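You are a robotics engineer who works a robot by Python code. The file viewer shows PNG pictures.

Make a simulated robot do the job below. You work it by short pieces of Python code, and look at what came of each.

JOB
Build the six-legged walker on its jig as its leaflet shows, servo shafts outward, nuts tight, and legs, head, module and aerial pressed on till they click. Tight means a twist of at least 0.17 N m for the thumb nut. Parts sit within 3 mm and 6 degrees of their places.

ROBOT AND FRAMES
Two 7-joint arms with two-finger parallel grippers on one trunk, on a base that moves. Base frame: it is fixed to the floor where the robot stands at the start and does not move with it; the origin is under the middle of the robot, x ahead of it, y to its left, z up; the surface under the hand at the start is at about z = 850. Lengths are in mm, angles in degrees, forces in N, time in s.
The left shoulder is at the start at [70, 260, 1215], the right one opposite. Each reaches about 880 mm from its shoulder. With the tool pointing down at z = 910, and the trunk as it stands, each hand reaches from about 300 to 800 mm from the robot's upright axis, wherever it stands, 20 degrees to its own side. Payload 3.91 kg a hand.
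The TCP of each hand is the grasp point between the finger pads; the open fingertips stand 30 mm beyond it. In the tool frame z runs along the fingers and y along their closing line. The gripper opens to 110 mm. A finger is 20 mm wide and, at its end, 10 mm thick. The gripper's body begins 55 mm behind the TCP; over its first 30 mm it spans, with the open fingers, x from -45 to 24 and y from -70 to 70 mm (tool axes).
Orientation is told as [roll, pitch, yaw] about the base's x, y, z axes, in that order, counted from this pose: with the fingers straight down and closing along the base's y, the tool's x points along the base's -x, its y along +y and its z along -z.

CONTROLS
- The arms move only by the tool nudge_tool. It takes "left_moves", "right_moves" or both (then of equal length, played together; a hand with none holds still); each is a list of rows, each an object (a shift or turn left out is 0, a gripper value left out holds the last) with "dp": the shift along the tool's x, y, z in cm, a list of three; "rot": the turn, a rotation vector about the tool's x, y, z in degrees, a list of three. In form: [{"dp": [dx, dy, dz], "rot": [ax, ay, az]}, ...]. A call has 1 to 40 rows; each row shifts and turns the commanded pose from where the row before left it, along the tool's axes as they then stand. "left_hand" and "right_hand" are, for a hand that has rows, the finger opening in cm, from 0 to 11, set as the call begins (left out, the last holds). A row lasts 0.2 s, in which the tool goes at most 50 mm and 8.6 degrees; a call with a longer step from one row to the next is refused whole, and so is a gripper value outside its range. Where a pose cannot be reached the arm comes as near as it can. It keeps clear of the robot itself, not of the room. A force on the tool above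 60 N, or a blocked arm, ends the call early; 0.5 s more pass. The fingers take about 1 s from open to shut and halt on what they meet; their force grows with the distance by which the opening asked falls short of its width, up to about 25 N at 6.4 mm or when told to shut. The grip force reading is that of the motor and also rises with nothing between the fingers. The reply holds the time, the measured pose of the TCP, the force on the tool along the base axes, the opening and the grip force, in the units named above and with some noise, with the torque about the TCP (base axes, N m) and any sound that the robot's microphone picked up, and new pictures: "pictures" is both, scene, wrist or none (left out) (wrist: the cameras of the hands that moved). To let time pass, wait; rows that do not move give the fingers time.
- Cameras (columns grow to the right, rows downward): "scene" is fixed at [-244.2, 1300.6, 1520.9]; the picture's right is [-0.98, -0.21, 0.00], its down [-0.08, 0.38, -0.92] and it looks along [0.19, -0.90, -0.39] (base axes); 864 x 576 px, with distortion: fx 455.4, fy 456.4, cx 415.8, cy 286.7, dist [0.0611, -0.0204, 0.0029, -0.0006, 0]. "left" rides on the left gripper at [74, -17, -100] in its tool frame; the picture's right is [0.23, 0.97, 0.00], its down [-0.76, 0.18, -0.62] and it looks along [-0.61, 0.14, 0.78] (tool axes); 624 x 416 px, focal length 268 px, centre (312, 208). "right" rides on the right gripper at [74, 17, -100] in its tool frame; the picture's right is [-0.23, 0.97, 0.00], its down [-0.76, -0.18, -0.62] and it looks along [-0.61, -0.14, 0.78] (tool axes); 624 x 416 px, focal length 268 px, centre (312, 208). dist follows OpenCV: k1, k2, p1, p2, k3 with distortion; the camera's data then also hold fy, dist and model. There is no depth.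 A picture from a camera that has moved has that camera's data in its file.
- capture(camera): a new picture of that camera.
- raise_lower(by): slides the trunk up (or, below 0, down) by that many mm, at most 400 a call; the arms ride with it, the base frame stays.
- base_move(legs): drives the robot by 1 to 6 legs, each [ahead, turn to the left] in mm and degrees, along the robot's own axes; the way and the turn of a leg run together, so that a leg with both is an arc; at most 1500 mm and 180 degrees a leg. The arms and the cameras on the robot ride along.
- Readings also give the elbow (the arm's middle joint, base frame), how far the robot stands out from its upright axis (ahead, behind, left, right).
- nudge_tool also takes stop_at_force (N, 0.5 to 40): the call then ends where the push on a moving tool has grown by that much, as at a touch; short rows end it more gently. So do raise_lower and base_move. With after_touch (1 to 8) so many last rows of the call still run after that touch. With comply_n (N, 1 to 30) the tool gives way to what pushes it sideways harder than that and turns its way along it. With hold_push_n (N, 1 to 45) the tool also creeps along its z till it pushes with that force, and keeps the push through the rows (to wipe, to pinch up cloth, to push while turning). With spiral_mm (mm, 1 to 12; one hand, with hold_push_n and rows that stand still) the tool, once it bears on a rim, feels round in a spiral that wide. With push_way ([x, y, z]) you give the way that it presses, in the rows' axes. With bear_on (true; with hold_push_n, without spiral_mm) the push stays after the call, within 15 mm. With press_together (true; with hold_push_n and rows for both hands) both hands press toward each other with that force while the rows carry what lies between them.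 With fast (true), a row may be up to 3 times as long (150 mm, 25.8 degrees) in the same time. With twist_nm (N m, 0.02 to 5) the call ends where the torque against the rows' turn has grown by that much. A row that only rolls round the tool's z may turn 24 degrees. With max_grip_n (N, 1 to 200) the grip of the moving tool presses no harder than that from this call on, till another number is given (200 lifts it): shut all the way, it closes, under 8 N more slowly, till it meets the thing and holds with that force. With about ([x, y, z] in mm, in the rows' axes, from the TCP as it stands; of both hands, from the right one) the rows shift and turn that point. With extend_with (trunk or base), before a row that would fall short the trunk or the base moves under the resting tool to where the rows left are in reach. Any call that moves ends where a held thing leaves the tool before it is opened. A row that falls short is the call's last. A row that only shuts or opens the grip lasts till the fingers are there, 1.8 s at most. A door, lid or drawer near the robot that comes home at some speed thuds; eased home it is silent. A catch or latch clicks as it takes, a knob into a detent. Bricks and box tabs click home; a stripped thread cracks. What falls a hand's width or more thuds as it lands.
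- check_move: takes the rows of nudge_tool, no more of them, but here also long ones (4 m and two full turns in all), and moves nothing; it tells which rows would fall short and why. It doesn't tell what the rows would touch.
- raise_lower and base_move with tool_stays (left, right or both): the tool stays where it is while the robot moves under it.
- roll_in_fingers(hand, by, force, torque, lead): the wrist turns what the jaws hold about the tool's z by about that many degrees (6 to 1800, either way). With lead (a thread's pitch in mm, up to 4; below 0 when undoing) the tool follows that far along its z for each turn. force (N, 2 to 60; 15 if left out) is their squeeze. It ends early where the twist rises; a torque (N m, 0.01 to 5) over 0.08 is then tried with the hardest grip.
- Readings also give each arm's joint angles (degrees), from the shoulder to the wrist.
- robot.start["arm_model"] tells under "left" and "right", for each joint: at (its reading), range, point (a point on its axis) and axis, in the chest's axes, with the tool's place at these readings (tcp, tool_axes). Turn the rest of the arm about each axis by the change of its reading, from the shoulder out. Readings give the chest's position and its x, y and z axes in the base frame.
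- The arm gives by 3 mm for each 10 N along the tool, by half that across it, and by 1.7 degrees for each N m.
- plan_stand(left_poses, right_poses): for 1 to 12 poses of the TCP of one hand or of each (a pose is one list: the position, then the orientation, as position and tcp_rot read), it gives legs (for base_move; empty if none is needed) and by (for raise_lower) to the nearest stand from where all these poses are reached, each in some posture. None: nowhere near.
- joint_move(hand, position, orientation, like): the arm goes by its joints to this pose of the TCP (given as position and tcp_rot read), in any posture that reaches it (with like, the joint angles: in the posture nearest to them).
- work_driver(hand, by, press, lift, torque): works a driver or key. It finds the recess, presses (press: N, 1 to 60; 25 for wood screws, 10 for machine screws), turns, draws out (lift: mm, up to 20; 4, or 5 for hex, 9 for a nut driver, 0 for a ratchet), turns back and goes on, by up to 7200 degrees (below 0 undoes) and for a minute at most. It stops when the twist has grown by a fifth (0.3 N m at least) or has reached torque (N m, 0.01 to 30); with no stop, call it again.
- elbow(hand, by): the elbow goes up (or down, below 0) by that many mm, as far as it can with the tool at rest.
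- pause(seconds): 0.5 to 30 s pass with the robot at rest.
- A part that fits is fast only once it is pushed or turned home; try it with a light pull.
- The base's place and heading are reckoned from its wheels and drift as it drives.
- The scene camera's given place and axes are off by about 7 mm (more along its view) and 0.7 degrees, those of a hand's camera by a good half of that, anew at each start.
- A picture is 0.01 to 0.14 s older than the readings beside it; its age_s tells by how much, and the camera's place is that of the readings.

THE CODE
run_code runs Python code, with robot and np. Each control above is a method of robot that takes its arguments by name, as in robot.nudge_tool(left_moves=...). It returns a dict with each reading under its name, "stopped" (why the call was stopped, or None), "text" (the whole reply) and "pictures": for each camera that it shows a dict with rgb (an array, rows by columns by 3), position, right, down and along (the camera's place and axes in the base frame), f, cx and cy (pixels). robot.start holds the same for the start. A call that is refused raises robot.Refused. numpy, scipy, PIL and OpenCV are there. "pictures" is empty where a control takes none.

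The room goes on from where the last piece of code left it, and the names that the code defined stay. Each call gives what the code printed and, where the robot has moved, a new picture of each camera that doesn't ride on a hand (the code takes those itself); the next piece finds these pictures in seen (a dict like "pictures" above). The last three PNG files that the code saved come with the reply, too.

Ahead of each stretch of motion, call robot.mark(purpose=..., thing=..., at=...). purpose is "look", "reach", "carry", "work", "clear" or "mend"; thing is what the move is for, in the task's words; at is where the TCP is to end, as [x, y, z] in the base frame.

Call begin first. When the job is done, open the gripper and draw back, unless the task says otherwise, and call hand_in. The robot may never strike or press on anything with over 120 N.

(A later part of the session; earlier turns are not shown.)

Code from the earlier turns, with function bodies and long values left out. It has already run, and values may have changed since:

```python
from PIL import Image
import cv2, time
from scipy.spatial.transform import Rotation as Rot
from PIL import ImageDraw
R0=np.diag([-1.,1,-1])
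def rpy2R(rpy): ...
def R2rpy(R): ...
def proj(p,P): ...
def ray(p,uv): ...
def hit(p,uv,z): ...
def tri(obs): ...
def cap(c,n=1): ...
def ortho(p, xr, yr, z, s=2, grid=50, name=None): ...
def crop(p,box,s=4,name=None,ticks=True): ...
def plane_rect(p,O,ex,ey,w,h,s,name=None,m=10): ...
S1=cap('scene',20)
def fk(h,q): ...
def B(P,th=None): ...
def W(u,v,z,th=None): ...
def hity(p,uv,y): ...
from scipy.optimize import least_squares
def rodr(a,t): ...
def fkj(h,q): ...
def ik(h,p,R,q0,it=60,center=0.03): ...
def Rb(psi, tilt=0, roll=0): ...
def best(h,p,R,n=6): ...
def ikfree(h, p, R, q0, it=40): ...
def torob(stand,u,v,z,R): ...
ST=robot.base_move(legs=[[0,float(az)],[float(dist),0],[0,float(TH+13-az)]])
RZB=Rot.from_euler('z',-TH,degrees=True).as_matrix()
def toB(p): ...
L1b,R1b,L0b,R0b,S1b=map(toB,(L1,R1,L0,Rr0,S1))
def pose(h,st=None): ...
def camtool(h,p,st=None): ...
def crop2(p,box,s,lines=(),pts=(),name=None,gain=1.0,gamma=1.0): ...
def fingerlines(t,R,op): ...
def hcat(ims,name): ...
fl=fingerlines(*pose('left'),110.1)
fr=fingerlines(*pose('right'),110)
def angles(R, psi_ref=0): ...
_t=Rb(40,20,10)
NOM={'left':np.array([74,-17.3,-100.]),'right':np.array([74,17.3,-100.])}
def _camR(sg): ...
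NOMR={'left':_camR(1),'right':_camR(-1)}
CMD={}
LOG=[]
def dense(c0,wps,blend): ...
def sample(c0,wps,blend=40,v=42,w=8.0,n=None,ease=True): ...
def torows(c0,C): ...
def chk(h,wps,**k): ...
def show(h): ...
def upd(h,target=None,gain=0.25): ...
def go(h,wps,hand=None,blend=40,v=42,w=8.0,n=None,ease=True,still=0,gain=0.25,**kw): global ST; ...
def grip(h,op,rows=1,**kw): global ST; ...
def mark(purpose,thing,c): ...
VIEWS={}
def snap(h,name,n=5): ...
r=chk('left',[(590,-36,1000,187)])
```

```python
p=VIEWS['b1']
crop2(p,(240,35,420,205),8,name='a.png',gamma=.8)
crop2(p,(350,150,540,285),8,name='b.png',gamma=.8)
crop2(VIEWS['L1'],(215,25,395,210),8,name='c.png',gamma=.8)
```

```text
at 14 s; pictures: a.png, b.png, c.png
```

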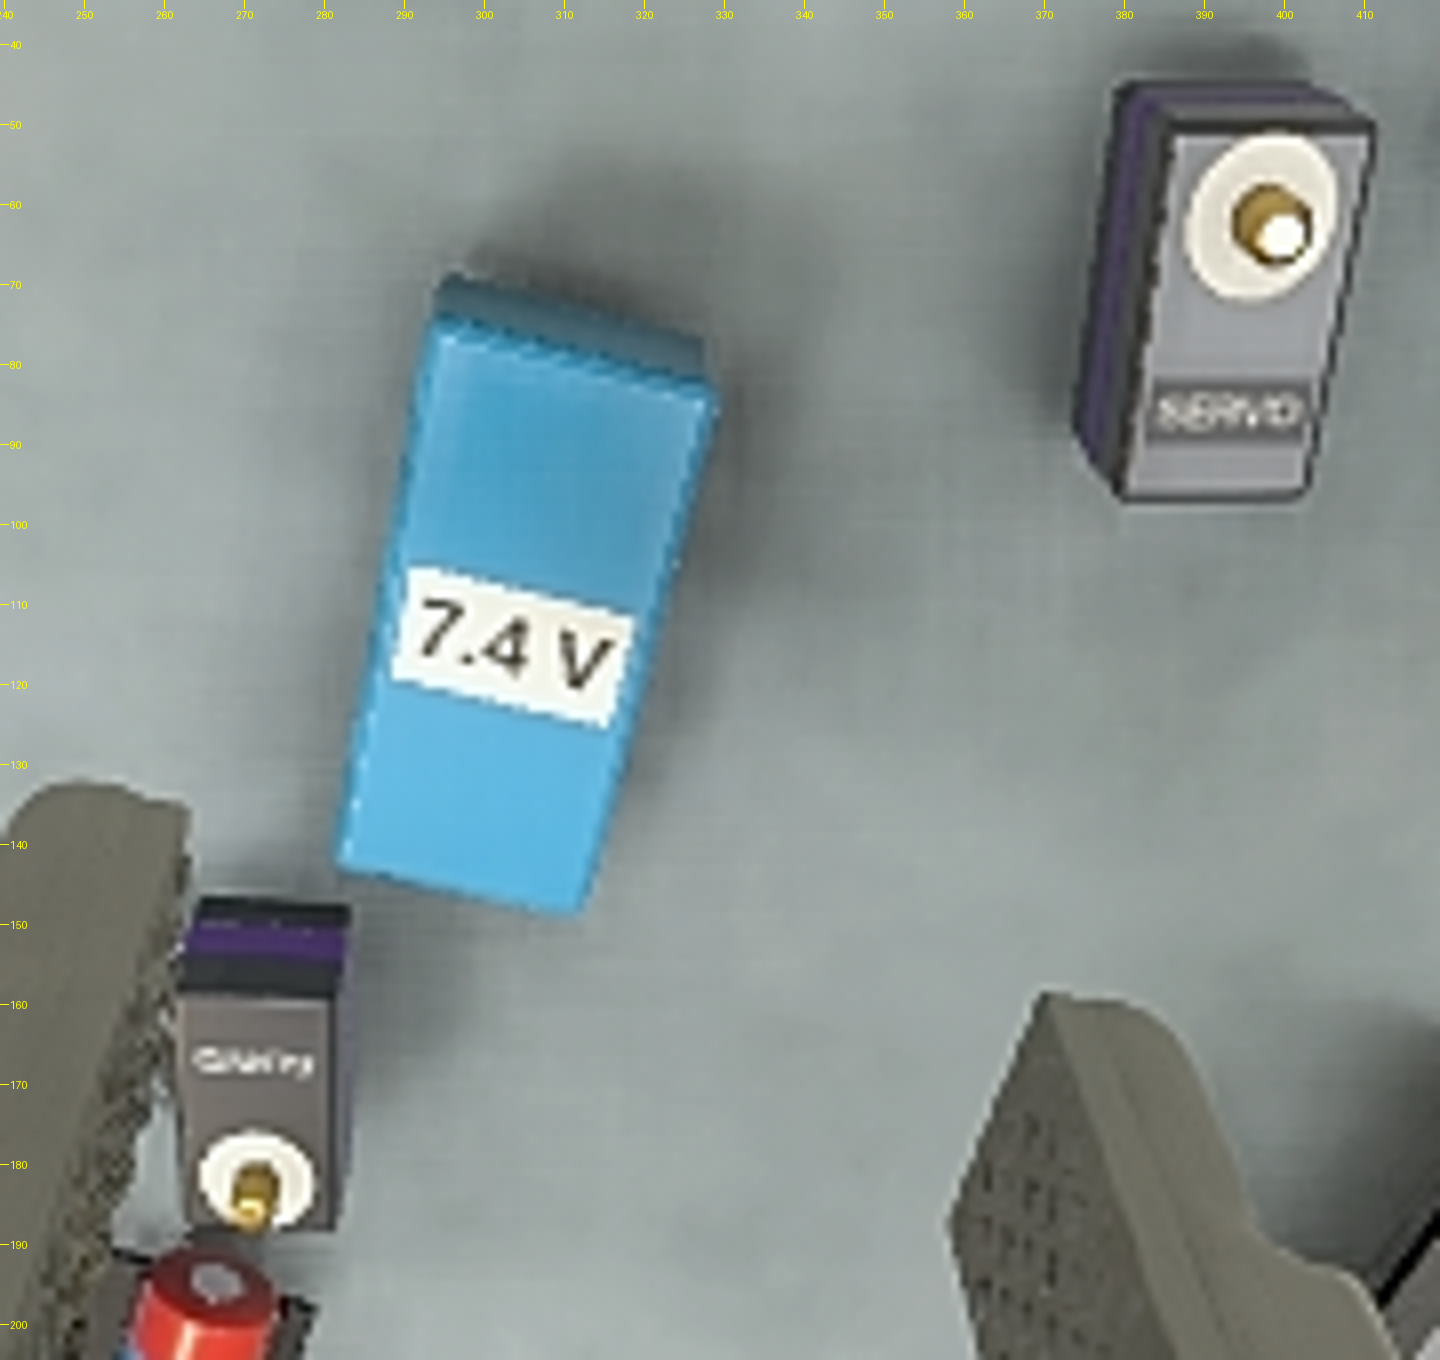

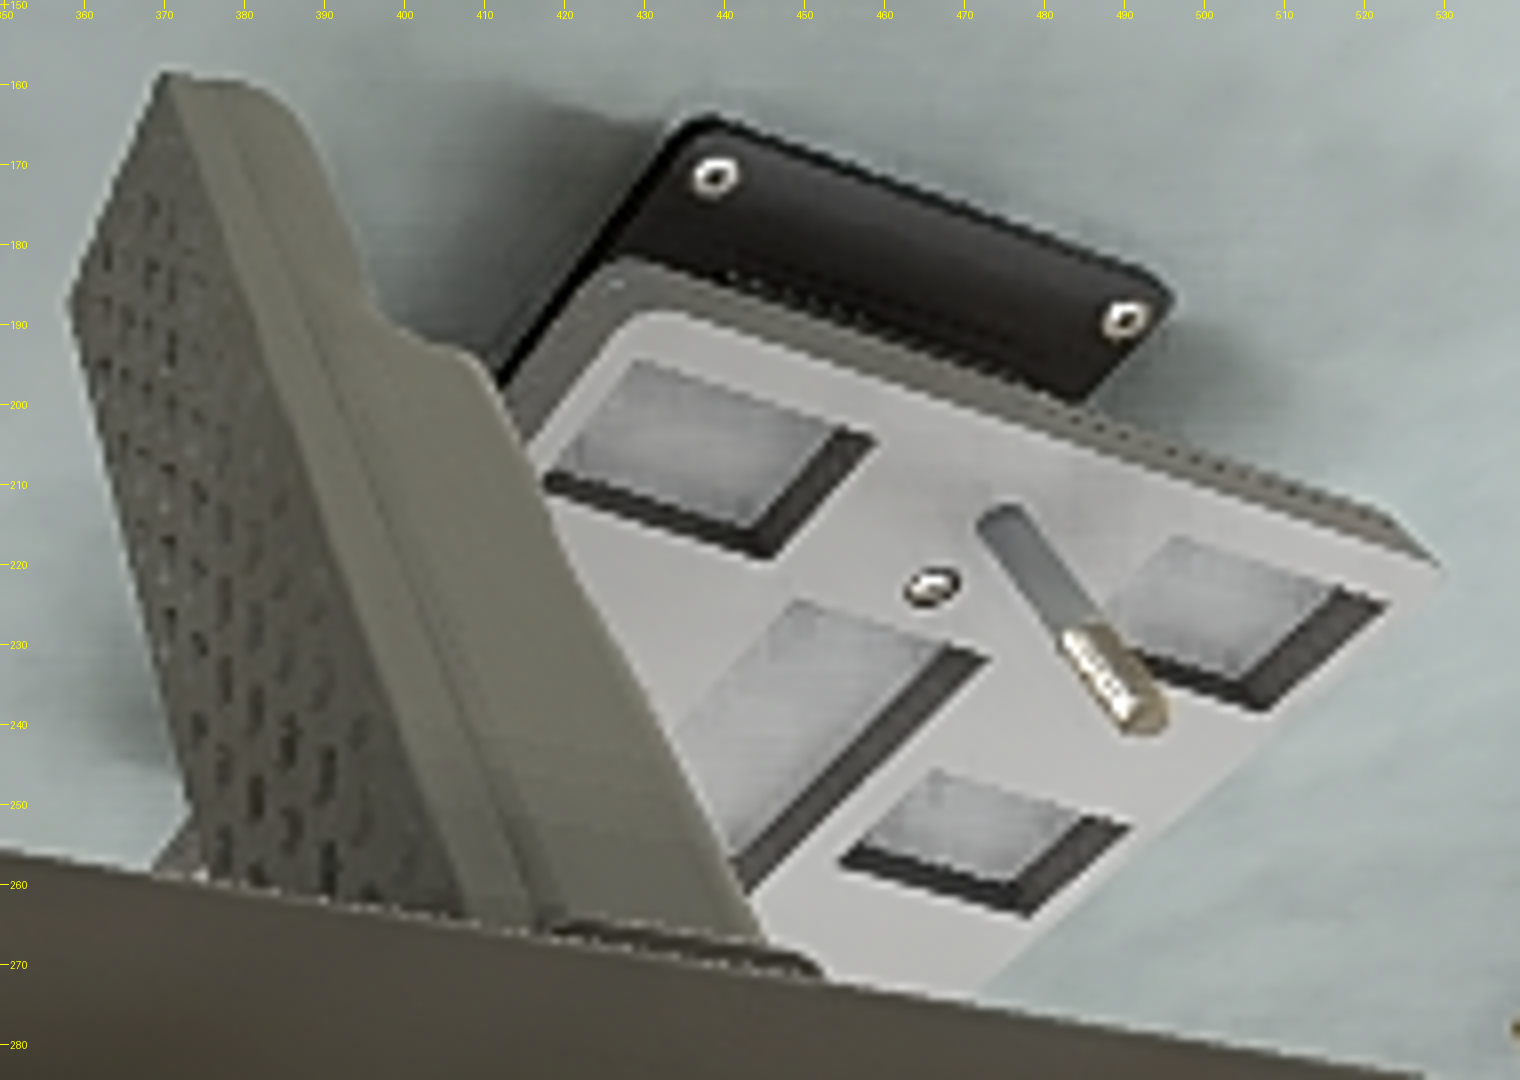

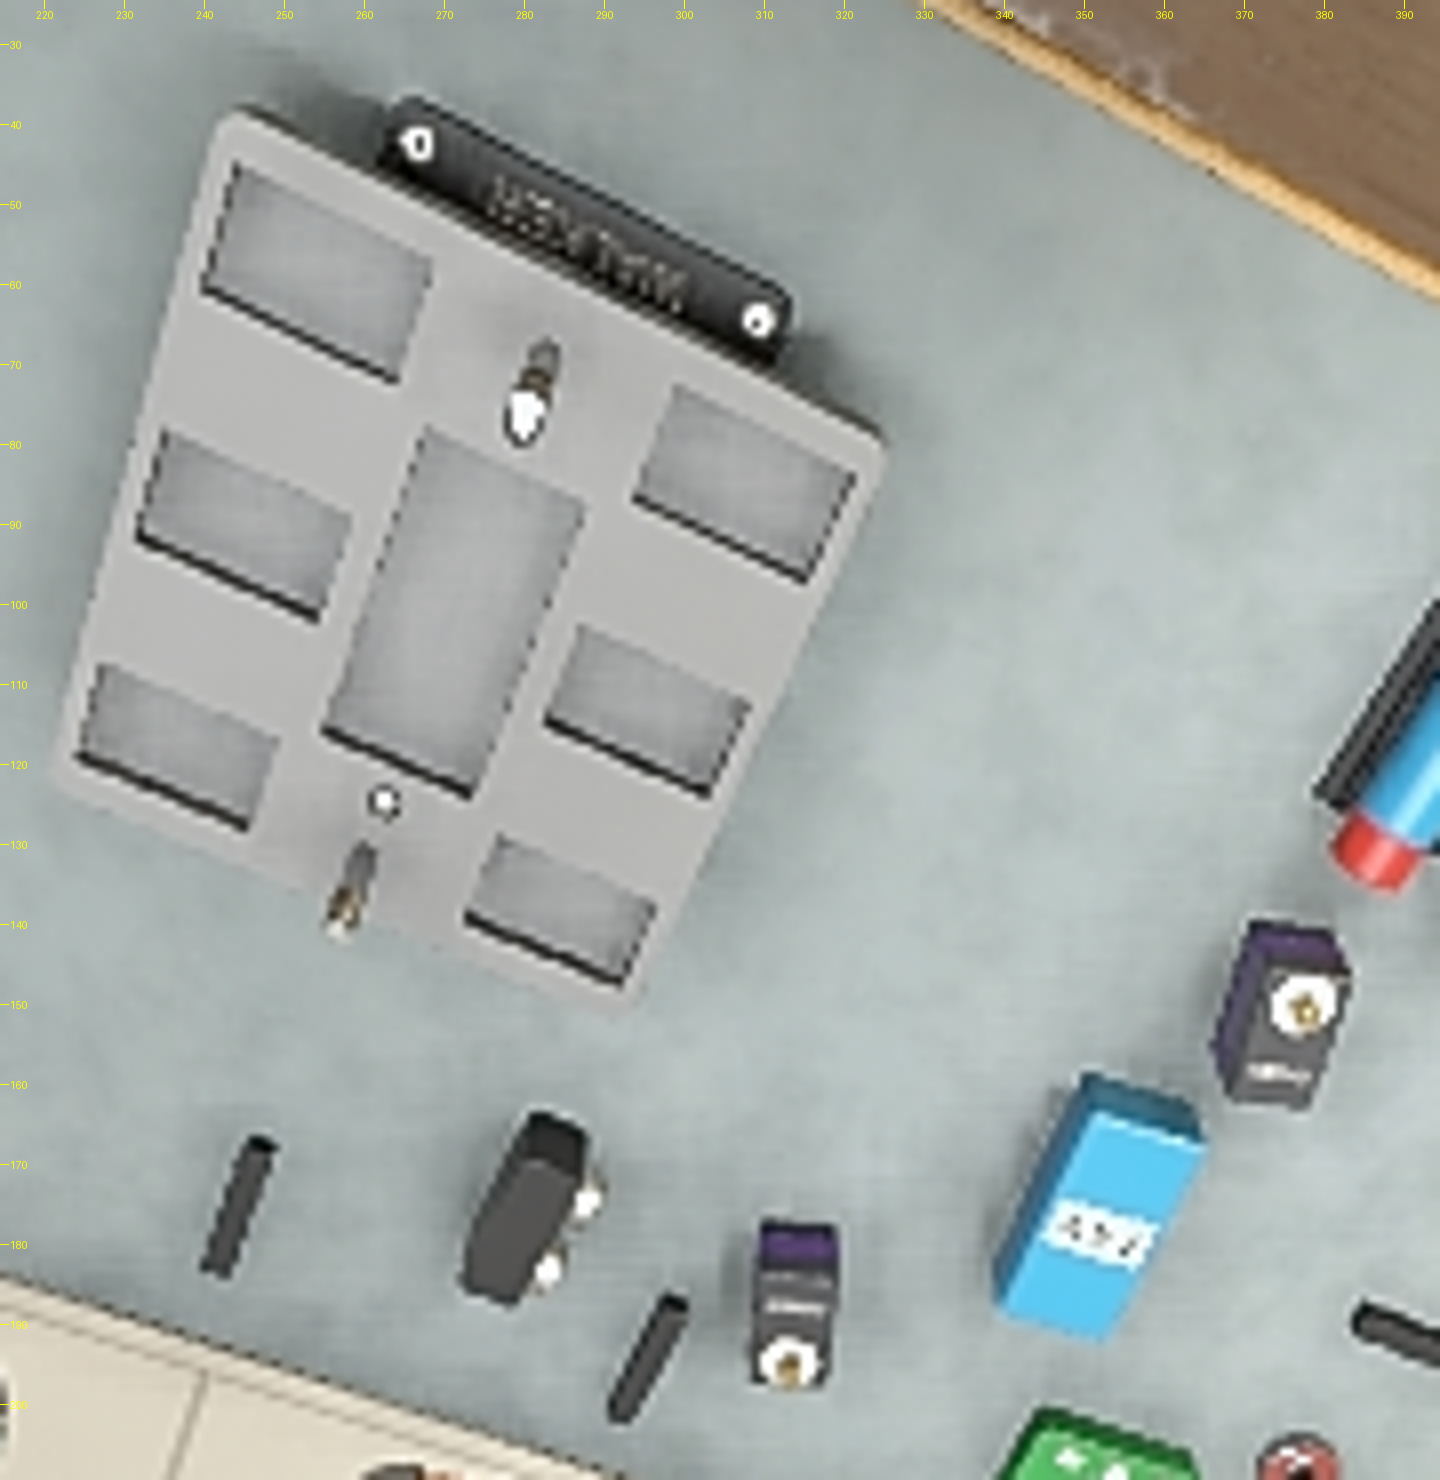

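```python
def cp(x0,y0,s): return lambda X,Y:(x0+X/s-.5,y0+Y/s-.5)
OBS=[]  # (view, key, uv, sigma)
def addpk(view,c,i,s,pts,sig=.4):
    for (a,b),xy in pts.items(): OBS.append((view,('pk',i,s,a,b),c(*xy),sig))
c=cp(215,25,8);o4=[(-1,-1),(-1,1),(1,1),(1,-1)]
for (i,s),pts in {(-1,-1):[(235,163),(434,264),(397,386),(199,291)],(0,-1):[(162,427),(353,517),(318,625),(134,540)],(1,-1):[(99,661),(280,740),(246,833),(73,757)],
 (-1,1):[(677,383),(858,474),(807,586),(631,499)],(0,1):[(582,623),(752,704),(708,801),(541,723)],(1,1):[(500,833),(659,906),(621,989),(463,919)],(0,0):[(425,425),(587,502),(470,802),(319,733)]}.items():
    addpk('L1',c,i,s,dict(zip(o4,pts)))
for k,xy in {'screwF':(384,802),'studF':(338,928),'s1':(1304,1003),'s2':(790,1363),'blabel':(1100,1235)}.items(): OBS.append(('L1',('pt',k),c(*xy),.4))
c=cp(350,150,8)
addpk('b1',c,1,1,{(1,1):(637,358),(1,-1):(879,439),(-1,-1):(769,562)})
addpk('b1',c,1,-1,{(1,1):(1176,535),(1,-1):(1390,605),(-1,-1):(1268,715)})
addpk('b1',c,0,-1,{(1,1):(934,768),(1,-1):(1133,827),(-1,-1):(1029,918),(-1,1):(836,863)})
addpk('b1',c,0,0,{(1,1):(796,598),(1,-1):(992,658)})
for k,xy in {'screwF':(932,587),'studF':(1145,716)}.items(): OBS.append(('b1',('pt',k),c(*xy),.4))
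c=cp(240,35,8)
for k,xy in {'s1':(256,1181),'s2':(1261,216),'blabel':(512,647)}.items(): OBS.append(('b1',('pt',k),c(*xy),.4))
for k,xy in {(-1,1):(190,808),(1,1):(1042,993),(1,-1):(948,1222)}.items(): OBS.append(('b1',('fg',)+k,c(*xy),.4))
for k,uv in {(-1,1):(208.2,123.8),(-1,-1):(208.2,159.3),(1,1):(415.6,168.7),(1,-1):(401.3,197.3)}.items(): OBS.append(('L1',('fg',)+k,uv,.4))
for k,uv in {(-1,1):(207.6,177.8),(-1,-1):(222.2,204.6),(1,1):(421.2,133.0),(1,-1):(420.5,167.8)}.items(): OBS.append(('R1',('fg',)+k,uv,.4))
PAR={'camleft':np.zeros(6),'camright':np.zeros(6),'fg':np.array([30,10,0.]),'jig':np.array([498,-224.5,902,0.3]),'pk':np.array([17.5,10.5,39,44.3,30.2,15.5])}
PRI={'camleft':(np.zeros(6),np.array([3,3,4,.4,.4,.4])),'camright':(np.zeros(6),np.array([3,3,4,.4,.4,.4])),'fg':(np.array([30,10,0.]),np.array([2,1,1.]))}
def vpose(v):
    p=VIEWS[v];return (p['meas']+p['meas2']+p['cmd'])/3
def camof(h,c6,par=None):
    par=par or PAR;e=par['cam'+h];R=Rb(*c6[3:]);Rc=R@NOMR[h]@Rot.from_rotvec(e[3:],degrees=True).as_matrix()
    return {'position':c6[:3]+R@(NOM[h]+e[:3]),'right':Rc[:,0],'down':Rc[:,1],'along':Rc[:,2],'f':268.5,'cx':311.5,'cy':207.5}
def view(v,par=None):
    par=par or PAR;p=VIEWS[v];c6=vpose(v)+par.get('v_'+v,0);q=camof(p['h'],c6,par);q['rgb']=p['rgb'];q['c6']=c6;return q
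def J(du,dv,dz=0,par=None):
    j=(par or PAR)['jig'];t=np.radians(j[3]);return np.array([j[0]+du*np.cos(t)-dv*np.sin(t),j[1]+du*np.sin(t)+dv*np.cos(t),j[2]+dz])
def pkc(i,s,a,b,par=None,dz=0):
    k=(par or PAR)['pk']
    return J(a*k[4],b*k[5],dz,par) if s==0 else J(i*k[3]+a*k[1],s*k[2]+b*k[0],dz,par)
def point(key,v,q,par):
    if key[0]=='pk':return pkc(*key[1:],par)
    if key[0]=='pt':return par['p_'+key[1]]
    if key[0]=='fg':
        f=par['fg'];return q['c6'][:3]+Rb(*q['c6'][3:])@np.array([key[2]*f[1],key[1]*(VIEWS[v]['op']/2+f[2]),f[0]])
def BA(verbose=True):
    for v,key,uv,s in OBS:
        if 'v_'+v not in PAR: PAR['v_'+v]=np.zeros(6);PRI['v_'+v]=(np.zeros(6),np.array([.5,.5,.5,.08,.08,.08]))
        if key[0]=='pt' and 'p_'+key[1] not in PAR: PAR['p_'+key[1]]=hit(view(v),uv,880);PRI['p_'+key[1]]=(PAR['p_'+key[1]].copy(),np.ones(3)*200)
    ks=list(PAR);ix=np.cumsum([0]+[len(PAR[k]) for k in ks])
    un=lambda x:{k:x[ix[i]:ix[i+1]] for i,k in enumerate(ks)}
    vs=sorted({o[0] for o in OBS})
    def res(x):
        par=un(x);qs={v:view(v,par) for v in vs}
        r=[(proj(qs[v],point(key,v,qs[v],par))-uv)/s for v,key,uv,s in OBS]
        return np.concatenate(r+[(par[k]-m)/s for k,(m,s) in PRI.items()])
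    o=least_squares(res,np.concatenate([PAR[k] for k in ks]),loss='soft_l1',f_scale=2,x_scale='jac')
    PAR.update({k:v.copy() for k,v in un(o.x).items()});sd=un(np.sqrt(np.diag(np.linalg.pinv(o.jac.T@o.jac))))
    r=o.fun[:2*len(OBS)].reshape(-1,2)
    if verbose:
        for k in ks: print(k,np.round(PAR[k],2).tolist(),'+-',np.round(sd[k],2).tolist())
    print('rms',np.sqrt((r**2).mean()).round(2),[(ob[0],ob[1],np.round(e*ob[3],1).tolist()) for ob,e in zip(OBS,r) if np.abs(e).max()>2.5])
BA()
```

```text
camleft [-3.99, -0.66, -0.61, 0.11, 0.12, 0.12] +- [0.66, 0.36, 1.86, 0.2, 0.11, 0.11]
camright [-1.36, -0.65, 5.83, -0.06, -0.02, -0.22] +- [0.89, 1.02, 1.88, 0.37, 0.35, 0.14]
fg [28.94, 9.75, 0.85] +- [1.78, 0.11, 0.27]
jig [502.28, -222.3, 896.99, 0.21] +- [0.67, 0.8, 2.3, 0.16]
pk [17.53, 10.44, 40.05, 44.93, 30.49, 15.52] +- [0.12, 0.1, 0.17, 0.19, 0.25, 0.23]
v_L1 [-0.01, 0.01, -0.0, 0.01, -0.0, -0.0] +- [0.49, 0.48, 0.47, 0.07, 0.08, 0.08]
p_screwF [540.11, -222.08, 896.82] +- [0.75, 0.96, 2.36]
p_studF [552.18, -222.06, 931.17] +- [0.74, 0.91, 2.19]
p_s1 [506.04, -23.81, 876.14] +- [0.85, 0.6, 2.56]
p_s2 [642.41, -84.3, 876.13] +- [0.61, 0.81, 2.91]
p_blabel [578.89, -32.16, 872.78] +- [0.7, 0.57, 2.83]
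v_b1 [0.01, -0.01, 0.0, -0.01, 0.0, -0.0] +- [0.49, 0.48, 0.47, 0.07, 0.08, 0.08]
v_R1 [-0.0, 0.0, -0.0, 0.0, -0.0, 0.0] +- [0.5, 0.5, 0.5, 0.08, 0.08, 0.08]
rms 0.53 []
at 14 s; pictures: none, as the robot has not moved
```

```python
def boxc(u,v,yaw,L,Wd,z):
    t=np.radians(yaw);a=np.array([np.cos(t),np.sin(t),0]);b=np.array([-np.sin(t),np.cos(t),0]);c=np.array([u,v,z])
    return [c+a*L/2*i+b*Wd/2*j for i,j in[(1,1),(1,-1),(-1,-1),(-1,1)]]
def boxl(u,v,yaw,L,Wd,zb,zt):
    A=boxc(u,v,yaw,L,Wd,zb);Bq=boxc(u,v,yaw,L,Wd,zt)
    return [A+A[:1],Bq+Bq[:1]]+[[a,b] for a,b in zip(A,Bq)]
def circ(c,r,n=24,R=np.eye(3)): return [np.array(c)+R@np.array([r*np.cos(t),r*np.sin(t),0]) for t in np.linspace(0,2*np.pi,n+1)]
q=view('b1');c=cp(240,35,8)
for n,xy,z in[('bt',(430,318),872.8),('bt',(722,385),872.8),('bt',(582,918),872.8),('bt',(333,868),872.8),('bb',(443,272),850),('bb',(703,338),850),
 ('s2t',(1160,118),875),('s2t',(1379,120),875),('s2t',(1308,503),875),('s2t',(1118,503),875),('s2b',(1118,80),850),('s2b',(1073,436),850),('s2b',(1310,83),850),
 ('s1t',(174,993),875),('s1t',(337,995),875),('s1t',(337,1232),875),('s1t',(187,1228),875),('s1b',(198,897),850),('s1b',(351,905),850)]:
    print(n,hit(q,c(*xy),z))
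crop2(q,(240,35,420,205),8,boxl(579,-32,6.5,60,30,850,872.8)+boxl(635.5,-86.9,21,34,20,850,875)+boxl(513.3,-21.5,18,34,20,850,875),name='a.png',gamma=.8)
```

```text
bt [606.5 -14.1 872.8]
bt [610.7 -43.1 872.8]
bt [551.9 -50.1 872.8]
bt [548.  -21.3 872.8]
bb [606.2 -14.4 850. ]
bb [609.7 -42.7 850. ]
s2t [646.1 -71.7 875. ]
s2t [652.9 -90.7 875. ]
s2t [ 621.4 -103.   875. ]
s2t [614.7 -84.9 875. ]
s2b [646.3 -72.9 850. ]
s2b [614.6 -85.  850. ]
s2b [652.8 -91.2 850. ]
s1t [527.4  -8.  875. ]
s1t [533.7 -26.1 875. ]
s1t [501.3 -35.5 875. ]
s1t [495.4 -17.5 875. ]
s1b [527.4  -7.5 850. ]
s1b [533. -26. 850.]
at 14 s; pictures: a.png
```

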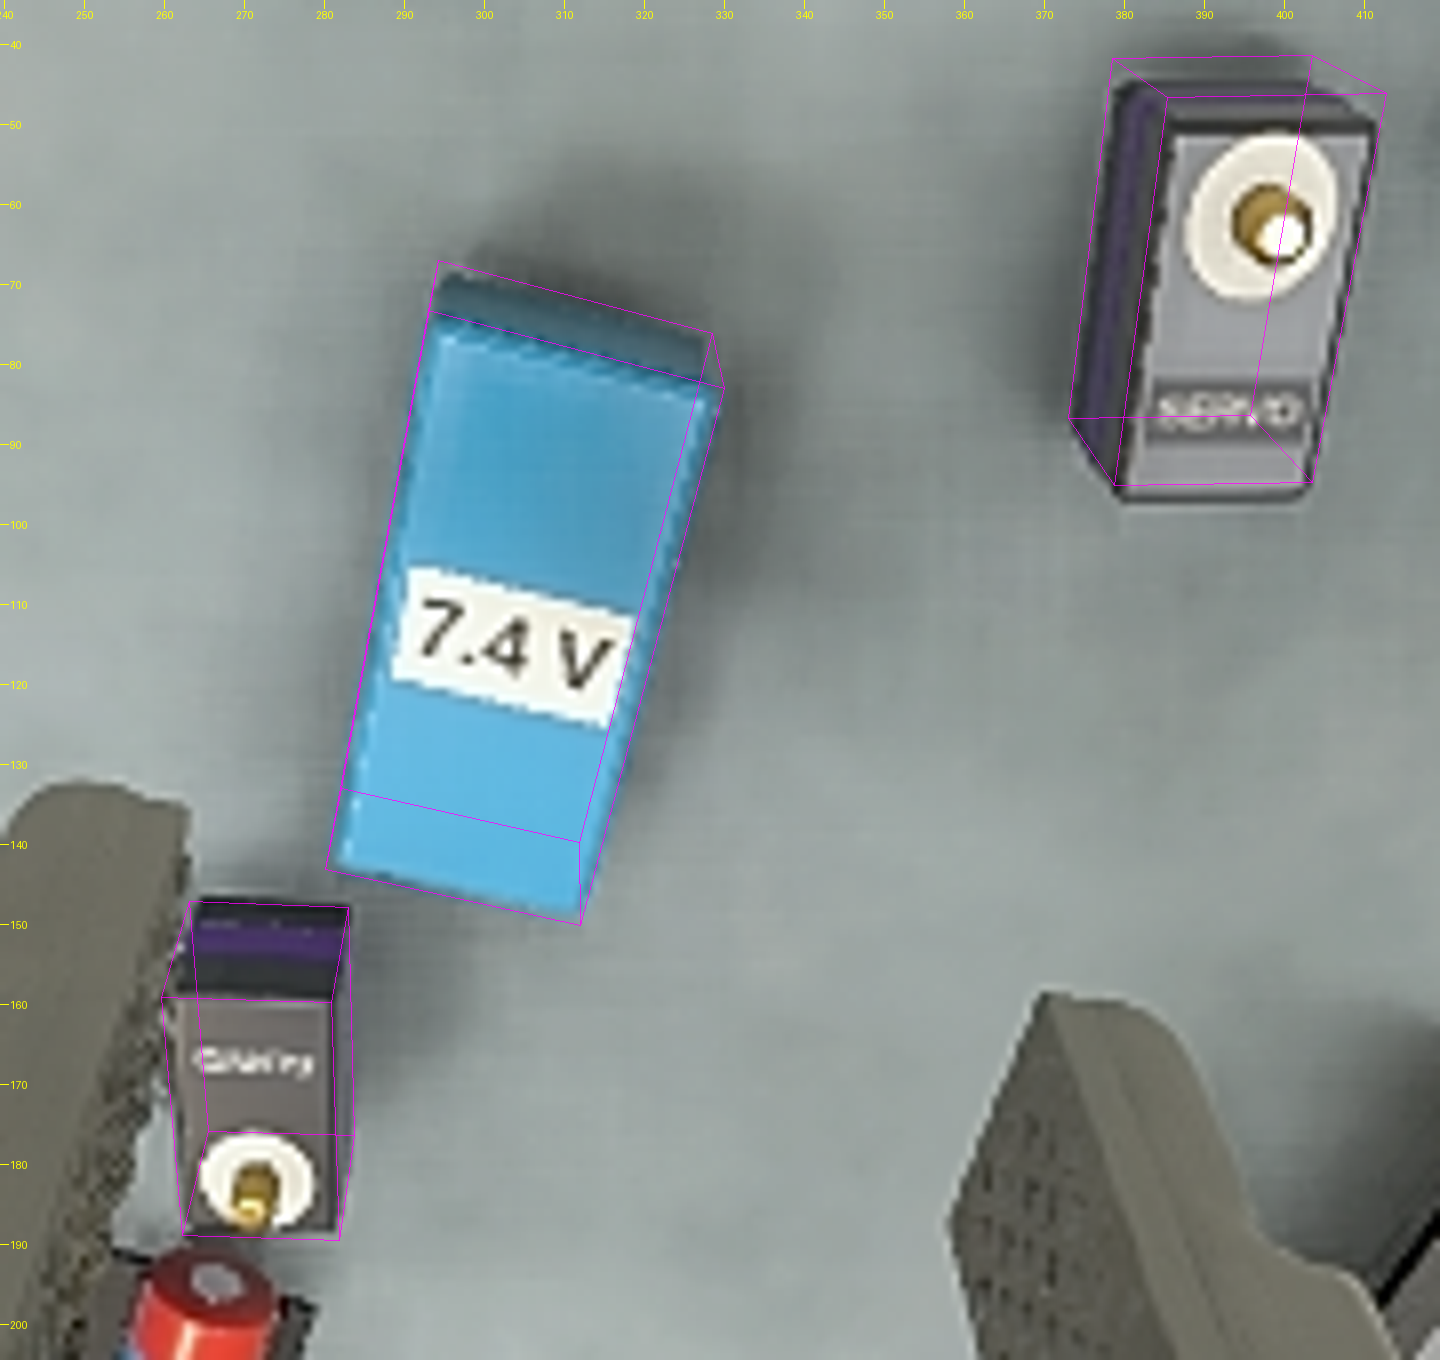

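```python
c=cp(350,150,8);P=pkc(1,1,-1,-1)
for z in range(888,896):print(z,hit(q,c(753,528),z)[:2]-P[:2])
go('left',[(579.2,-32.1,940,186.8),(579.2,-32.1,890,186.8)],blend=25,v=35)
p=snap('left','b2');crop2(view('b2'),(180,60,450,270),5,boxl(579.2,-32.1,6.8,60,30,850,872.8),name='a.png',gamma=.8)
```

```text
888 [-1.3 -2.5]
889 [-0.7 -1.6]
890 [-0.1 -0.7]
891 [0.4 0.2]
892 [1.  1.1]
893 [1.6 2. ]
894 [2.1 2.9]
895 [2.7 3.8]
left t 15.2 meas [581.2 -32.6 900.9 187.   -0.4   1.3] cmd [581.2 -32.6 900.9 187.   -0.4   1.3] F [ 2.7  1.4 26.9] M [0.9, 0.11, -0.05] open 56.2 gf 0.6 q [100.6, 17.9, -118.7, 103.9, -64.1, 3.4, -10.8] stopped None
    ["left joints allow a turn about the tool's z of: [170.0, -180.0]"]
at 15 s; pictures: scene, a.png
```

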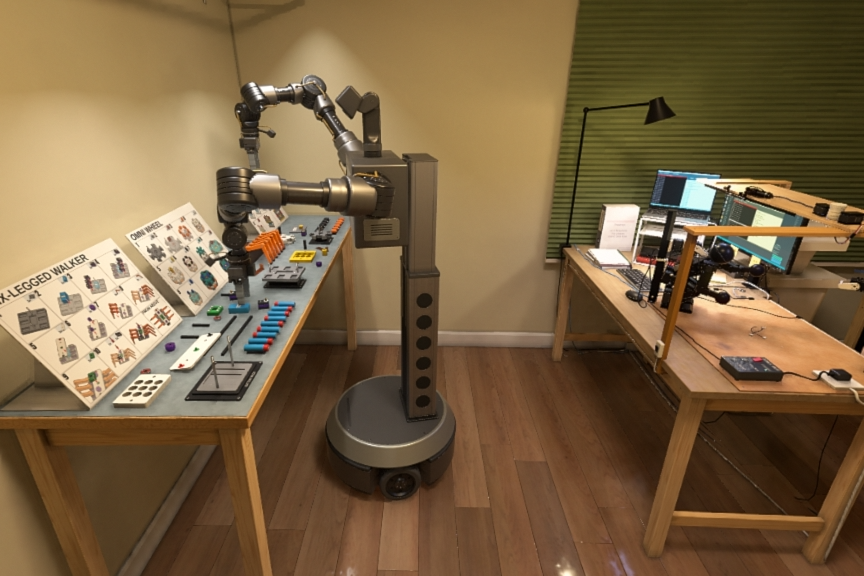

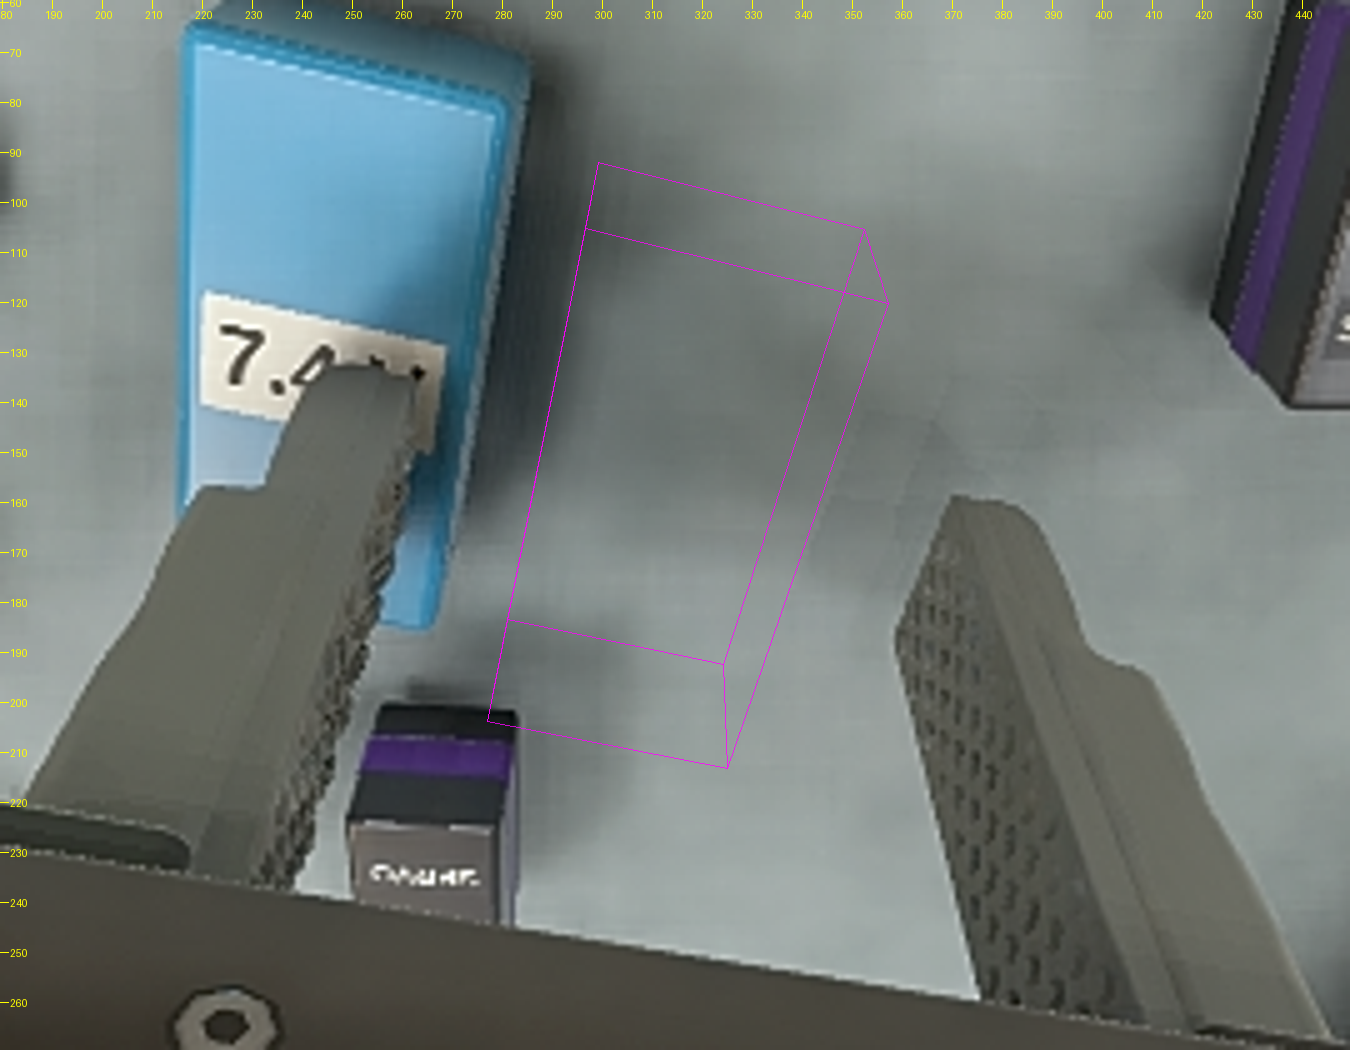

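```python
q=view('b2');c=cp(180,60,5)
for xy in[(187,27),(510,100),(437,630)]:print(hit(q,c(*xy),872.8))
CMD['left']=np.array([579.2,-32.1,890,186.8,0,0])
mark('mend','battery',(586,-5,935))
go('left',[(579.2,-32.1,922,186.8),(588,0,935,186.8)],blend=12,v=25)
p=snap('left','b3');crop2(view('b3'),(120,0,520,260),3.6,boxl(579.2,-32.1,6.8,60,30,850,872.8)+boxl(633.7,-87.6,20.5,34,20,850,875)+boxl(514.3,-21.8,17,34,20,850,875),name='a.png',gamma=.8)
S2=cap('scene',6);hcat([crop(S1,(170,270,300,350),6),crop(S2,(170,270,300,350),6)],'b.png')
```

```text
[611.4  24.2 872.8]
[615.5  -3.8 872.8]
[558.3 -11.7 872.8]
left t 16.4 meas [586.4  -0.7 934.4 186.9  -0.   -0.1] cmd [587.6  -0.2 934.9 186.8   0.   -0. ] F [ 0.4 -0.1 -0.1] M [-0.01, 0.01, 0.03] open 55.7 gf 0.1 q [104.4, 22.9, -117.8, 104.2, -65.4, 7.7, -15.5] stopped None
    ["left joints allow a turn about the tool's z of: [160.0, -190.0]"]
at 16 s; pictures: scene, a.png, b.png
```

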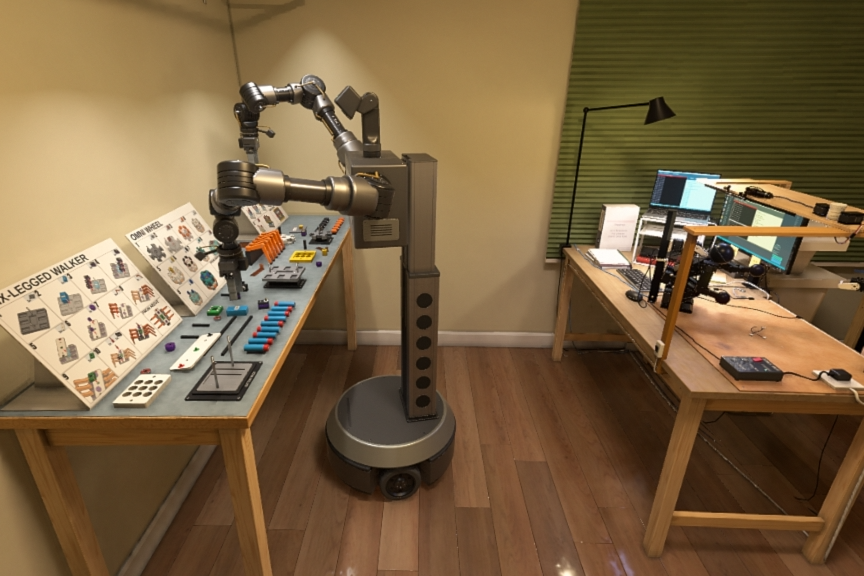

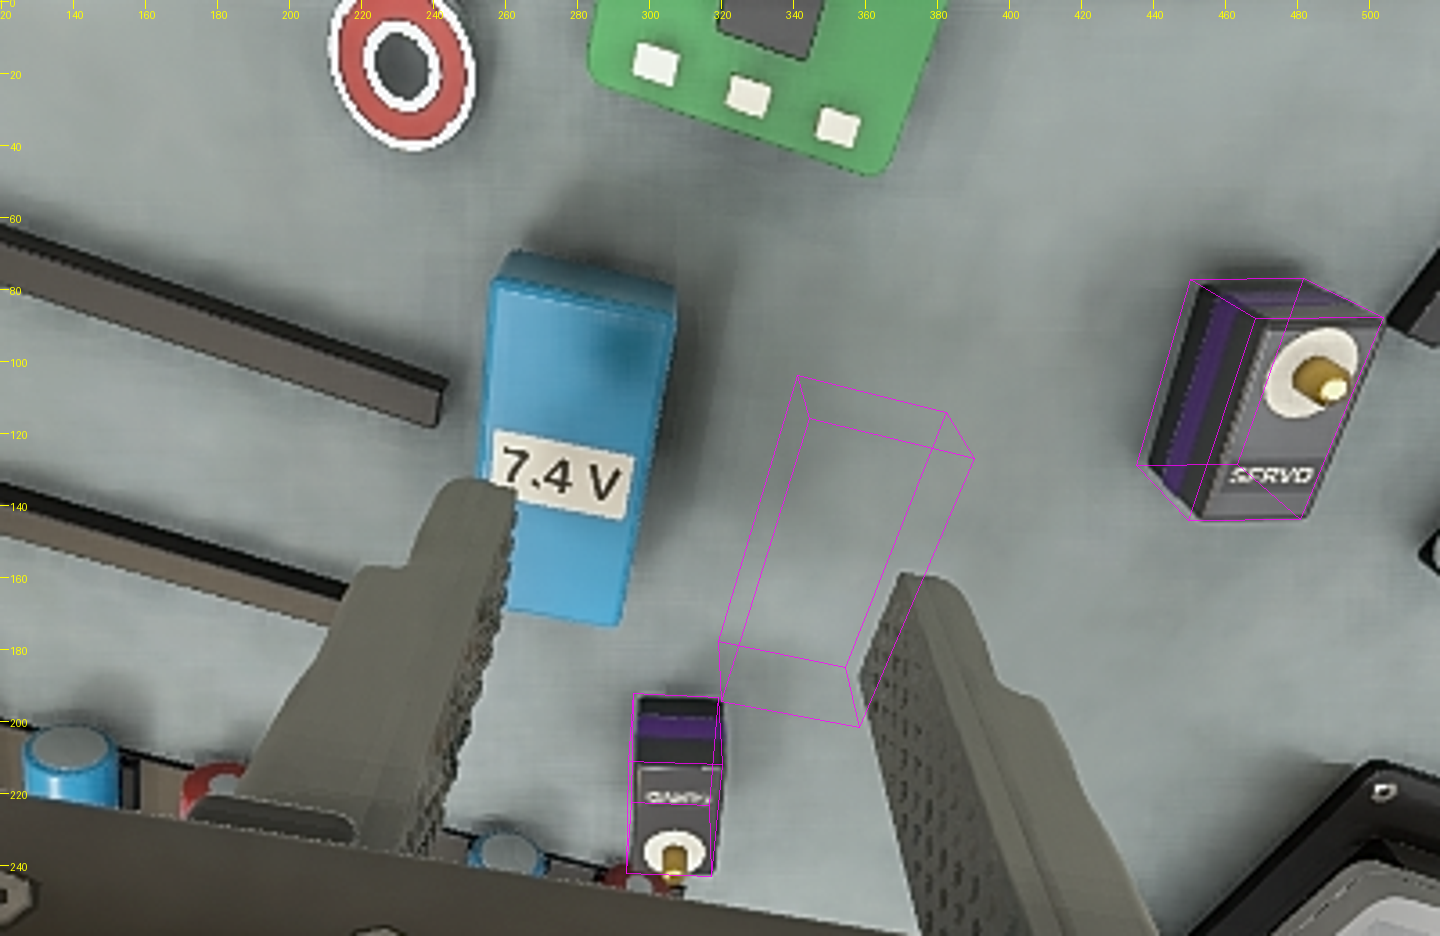

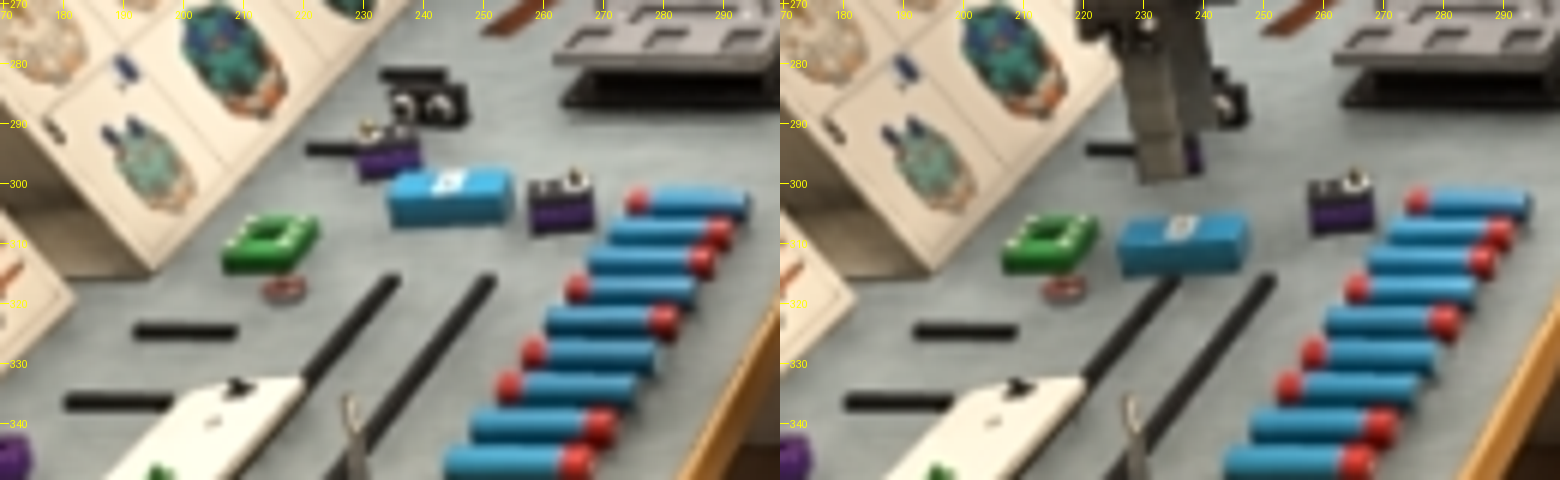

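```python
from scipy.spatial import ConvexHull
from scipy.ndimage import map_coordinates,gaussian_filter
def chbox(L,Wd,H,c):
    V=[]
    for sx in(-1,1):
        for sy in(-1,1):
            for sz in(-1,1):
                for k in range(3):
                    d=np.array([L/2-c,Wd/2-c,H/2-c]);d[k]+=c;V.append(d*[sx,sy,sz]+[0,0,H/2])
    return np.array(V)
def handmask(v,q=None):
    q=q or view(v);p=VIEWS[v];t=q['c6'][:3];R=Rb(*q['c6'][3:]);m=np.zeros((416,624),np.uint8);op=p['op']/2
    for s in(-1,1):
        for z0,z1,th in[(30,8,12),(9,-50,19)]:
            V=np.array([t+R@np.array([x,s*(op+y),z]) for x in(-10.5,10.5) for y in(.3,th) for z in(z0,z1)])
            cv2.fillConvexPoly(m,cv2.convexHull(np.round(proj(q,V)).astype(np.int32)),1)
    V=np.array([t+R@np.array([x,y,z]) for x in(24,-45) for y in(-75,75) for z in(-48,-60)])
    cv2.fillConvexPoly(m,cv2.convexHull(np.round(proj(q,V)).astype(np.int32)),1)
    return cv2.dilate(m,np.ones((3,3),np.uint8))>0
def edgesearch(img,pts,nrm,k,pol=0):
    s=np.arange(-k,k+.01,.25);P=pts[:,None,:]+s[None,:,None]*nrm[:,None,:]
    tg=np.stack([-nrm[:,1],nrm[:,0]],1)[:,None,:]
    def smp(P): return np.stack([sum(map_coordinates(img[...,c],[(P+o*tg)[...,1],(P+o*tg)[...,0]],order=1,mode='nearest') for o in(-1,0,1))/3 for c in range(3)],-1)
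    G=smp(P+.6*nrm[:,None,:])-smp(P-.6*nrm[:,None,:])
    g=np.linalg.norm(G,axis=-1) if np.isscalar(pol) and pol==0 else np.maximum(G.sum(-1)/1.732*np.reshape(pol,(-1,1)),0)
    g=g*np.exp(-.5*(s/(1.2*k))**2)
    i=g.argmax(1);gm=g.max(1);w=np.where((np.abs(s[None]-s[i][:,None])<=1.0),np.maximum(g-.5*gm[:,None],0),0)
    off=(w*s).sum(1)/np.maximum(w.sum(1),1e-6)
    return off,gm
def fitedges(views,x0,model,prior=None,ks=(4,2.5,1.5,1.5),gmin=10,dbg=None,masks=True,extra=None):
    # model(x,q)-> list of (P0,P1,pol) 3D segments, order fixed by sel=model(x,q,None)
    x=np.array(x0,float);Q={v:view(v) for v in views};M={v:handmask(v,Q[v]) if masks else np.zeros((416,624),bool) for v in views}
    if extra:
        for v in views: M[v]=M[v]|extra(v,Q[v])
    I={v:gaussian_filter(Q[v]['rgb'].astype(float),(.5,.5,0)) for v in views}
    for k in ks:
        D=[]
        for v in views:
            q=Q[v];V,E=model(x,q);uv=proj(q,V);ia=[];ib=[];ts=[];pl=[]
            for e in E:
                a,b=e[:2];ln=np.linalg.norm(uv[a]-uv[b])
                if ln<1:continue
                n=max(1,int(ln/1.5)-(2 if ln>12 else 0));mg=1.5/ln if ln>12 else .5/n
                for t in (np.linspace(mg,1-mg,n) if n>1 else [.5]): ia.append(a);ib.append(b);ts.append(t);pl.append(e[2] if len(e)>2 else 0)
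            ia,ib,ts,pl=map(np.array,(ia,ib,ts,pl))
            pts=proj(q,V[ia]*(1-ts[:,None])+V[ib]*ts[:,None]);d=uv[ib]-uv[ia];d/=np.linalg.norm(d,axis=1)[:,None];nr=np.stack([d[:,1],-d[:,0]],1)
            ok=(pts[:,0]>2)&(pts[:,0]<621)&(pts[:,1]>2)&(pts[:,1]<413)
            ok[ok]&=~M[v][np.round(pts[ok,1]).astype(int),np.round(pts[ok,0]).astype(int)]
            ia,ib,ts,pl,pts,nr=[z[ok] for z in(ia,ib,ts,pl,pts,nr)]
            off,g=edgesearch(I[v],pts,nr,k)
            if np.any(pl!=0):
                o2,g2=edgesearch(I[v],pts,nr,k,pl.astype(float));off=np.where(pl!=0,o2,off);g=np.where(pl!=0,g2,g)
            ok=g>gmin;D.append((v,ia[ok],ib[ok],ts[ok],(pts+off[:,None]*nr)[ok],nr[ok]))
        def res(y):
            r=[]
            for v,ia,ib,ts,tg,nr in D:
                V=model(y,None)[0];r.append(((proj(Q[v],V[ia]*(1-ts[:,None])+V[ib]*ts[:,None])-tg)*nr).sum(1))
            if prior is not None:r.append((y-np.array(x0))/np.array(prior)*.5)
            return np.concatenate(r)
        o=least_squares(res,x,loss='cauchy',f_scale=.6 if k<2 else 1.2);x=o.x
    n=sum(len(d[1]) for d in D)
    print('fit',np.round(x,2).tolist(),'n',n,'med',np.round(np.median(np.abs(o.fun[:n])),2))
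    if dbg:
        ims=[]
        for v,ia,ib,ts,tg,nr in D:
            V,E=model(x,Q[v]);uv=proj(Q[v],V);lo=np.maximum(np.floor(uv.min(0)-12),0).astype(int);hi=np.minimum(np.ceil(uv.max(0)+12),[624,416]).astype(int)
            s=min(10,int(900/max(hi-lo)));box=(*lo,*hi);im=crop2(Q[v],box,s,[[V[e[0]],V[e[1]]] for e in E],gamma=.75);d=ImageDraw.Draw(im)
            for t in tg: X,Y=(t-lo+.5)*s;d.ellipse([X-1,Y-1,X+1,Y+1],fill=(0,255,0))
            ims.append(im)
        hcat(ims,dbg)
    return x
def hullE(q,V):
    if q is None:return None
    h=ConvexHull(proj(q,V)).vertices;return [(h[i],h[(i+1)%len(h)]) for i in range(len(h))]
def boxmodel(c=1.0):
    def m(x,q):
        u,v,yaw,L,Wd,H,zb=x;V=chbox(L,Wd,H,c)@Rot.from_euler('z',yaw,degrees=True).as_matrix().T+[u,v,zb]
        return V,hullE(q,V)
    return m
xb=fitedges(['b3'],[585,6.5,8,60,30,22,850],boxmodel(1.5),[10,10,10,.5,.5,.2,.1],dbg='a.png')
xs2=fitedges(['b1','b3','L1'],[633.7,-87.6,20.5,34,20,26,850],boxmodel(.8),[10,10,10,1,1,1,1],dbg='b.png')
xs1=fitedges(['b1','b3','L1'],[514.3,-21.8,17,34,20,26,850],boxmodel(.8),[10,10,10,1,1,1,1],dbg='c.png')
```

```text
fit [585.11, 7.1, 6.29, 59.91, 30.0, 21.99, 850.0] n 40 med 0.13
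fit [634.38, -86.05, 20.76, 33.16, 18.96, 25.56, 854.45] n 253 med 0.18
fit [515.35, -21.83, 14.71, 33.19, 19.8, 25.73, 850.91] n 139 med 0.22
at 16 s; pictures: a.png, b.png, c.png
```

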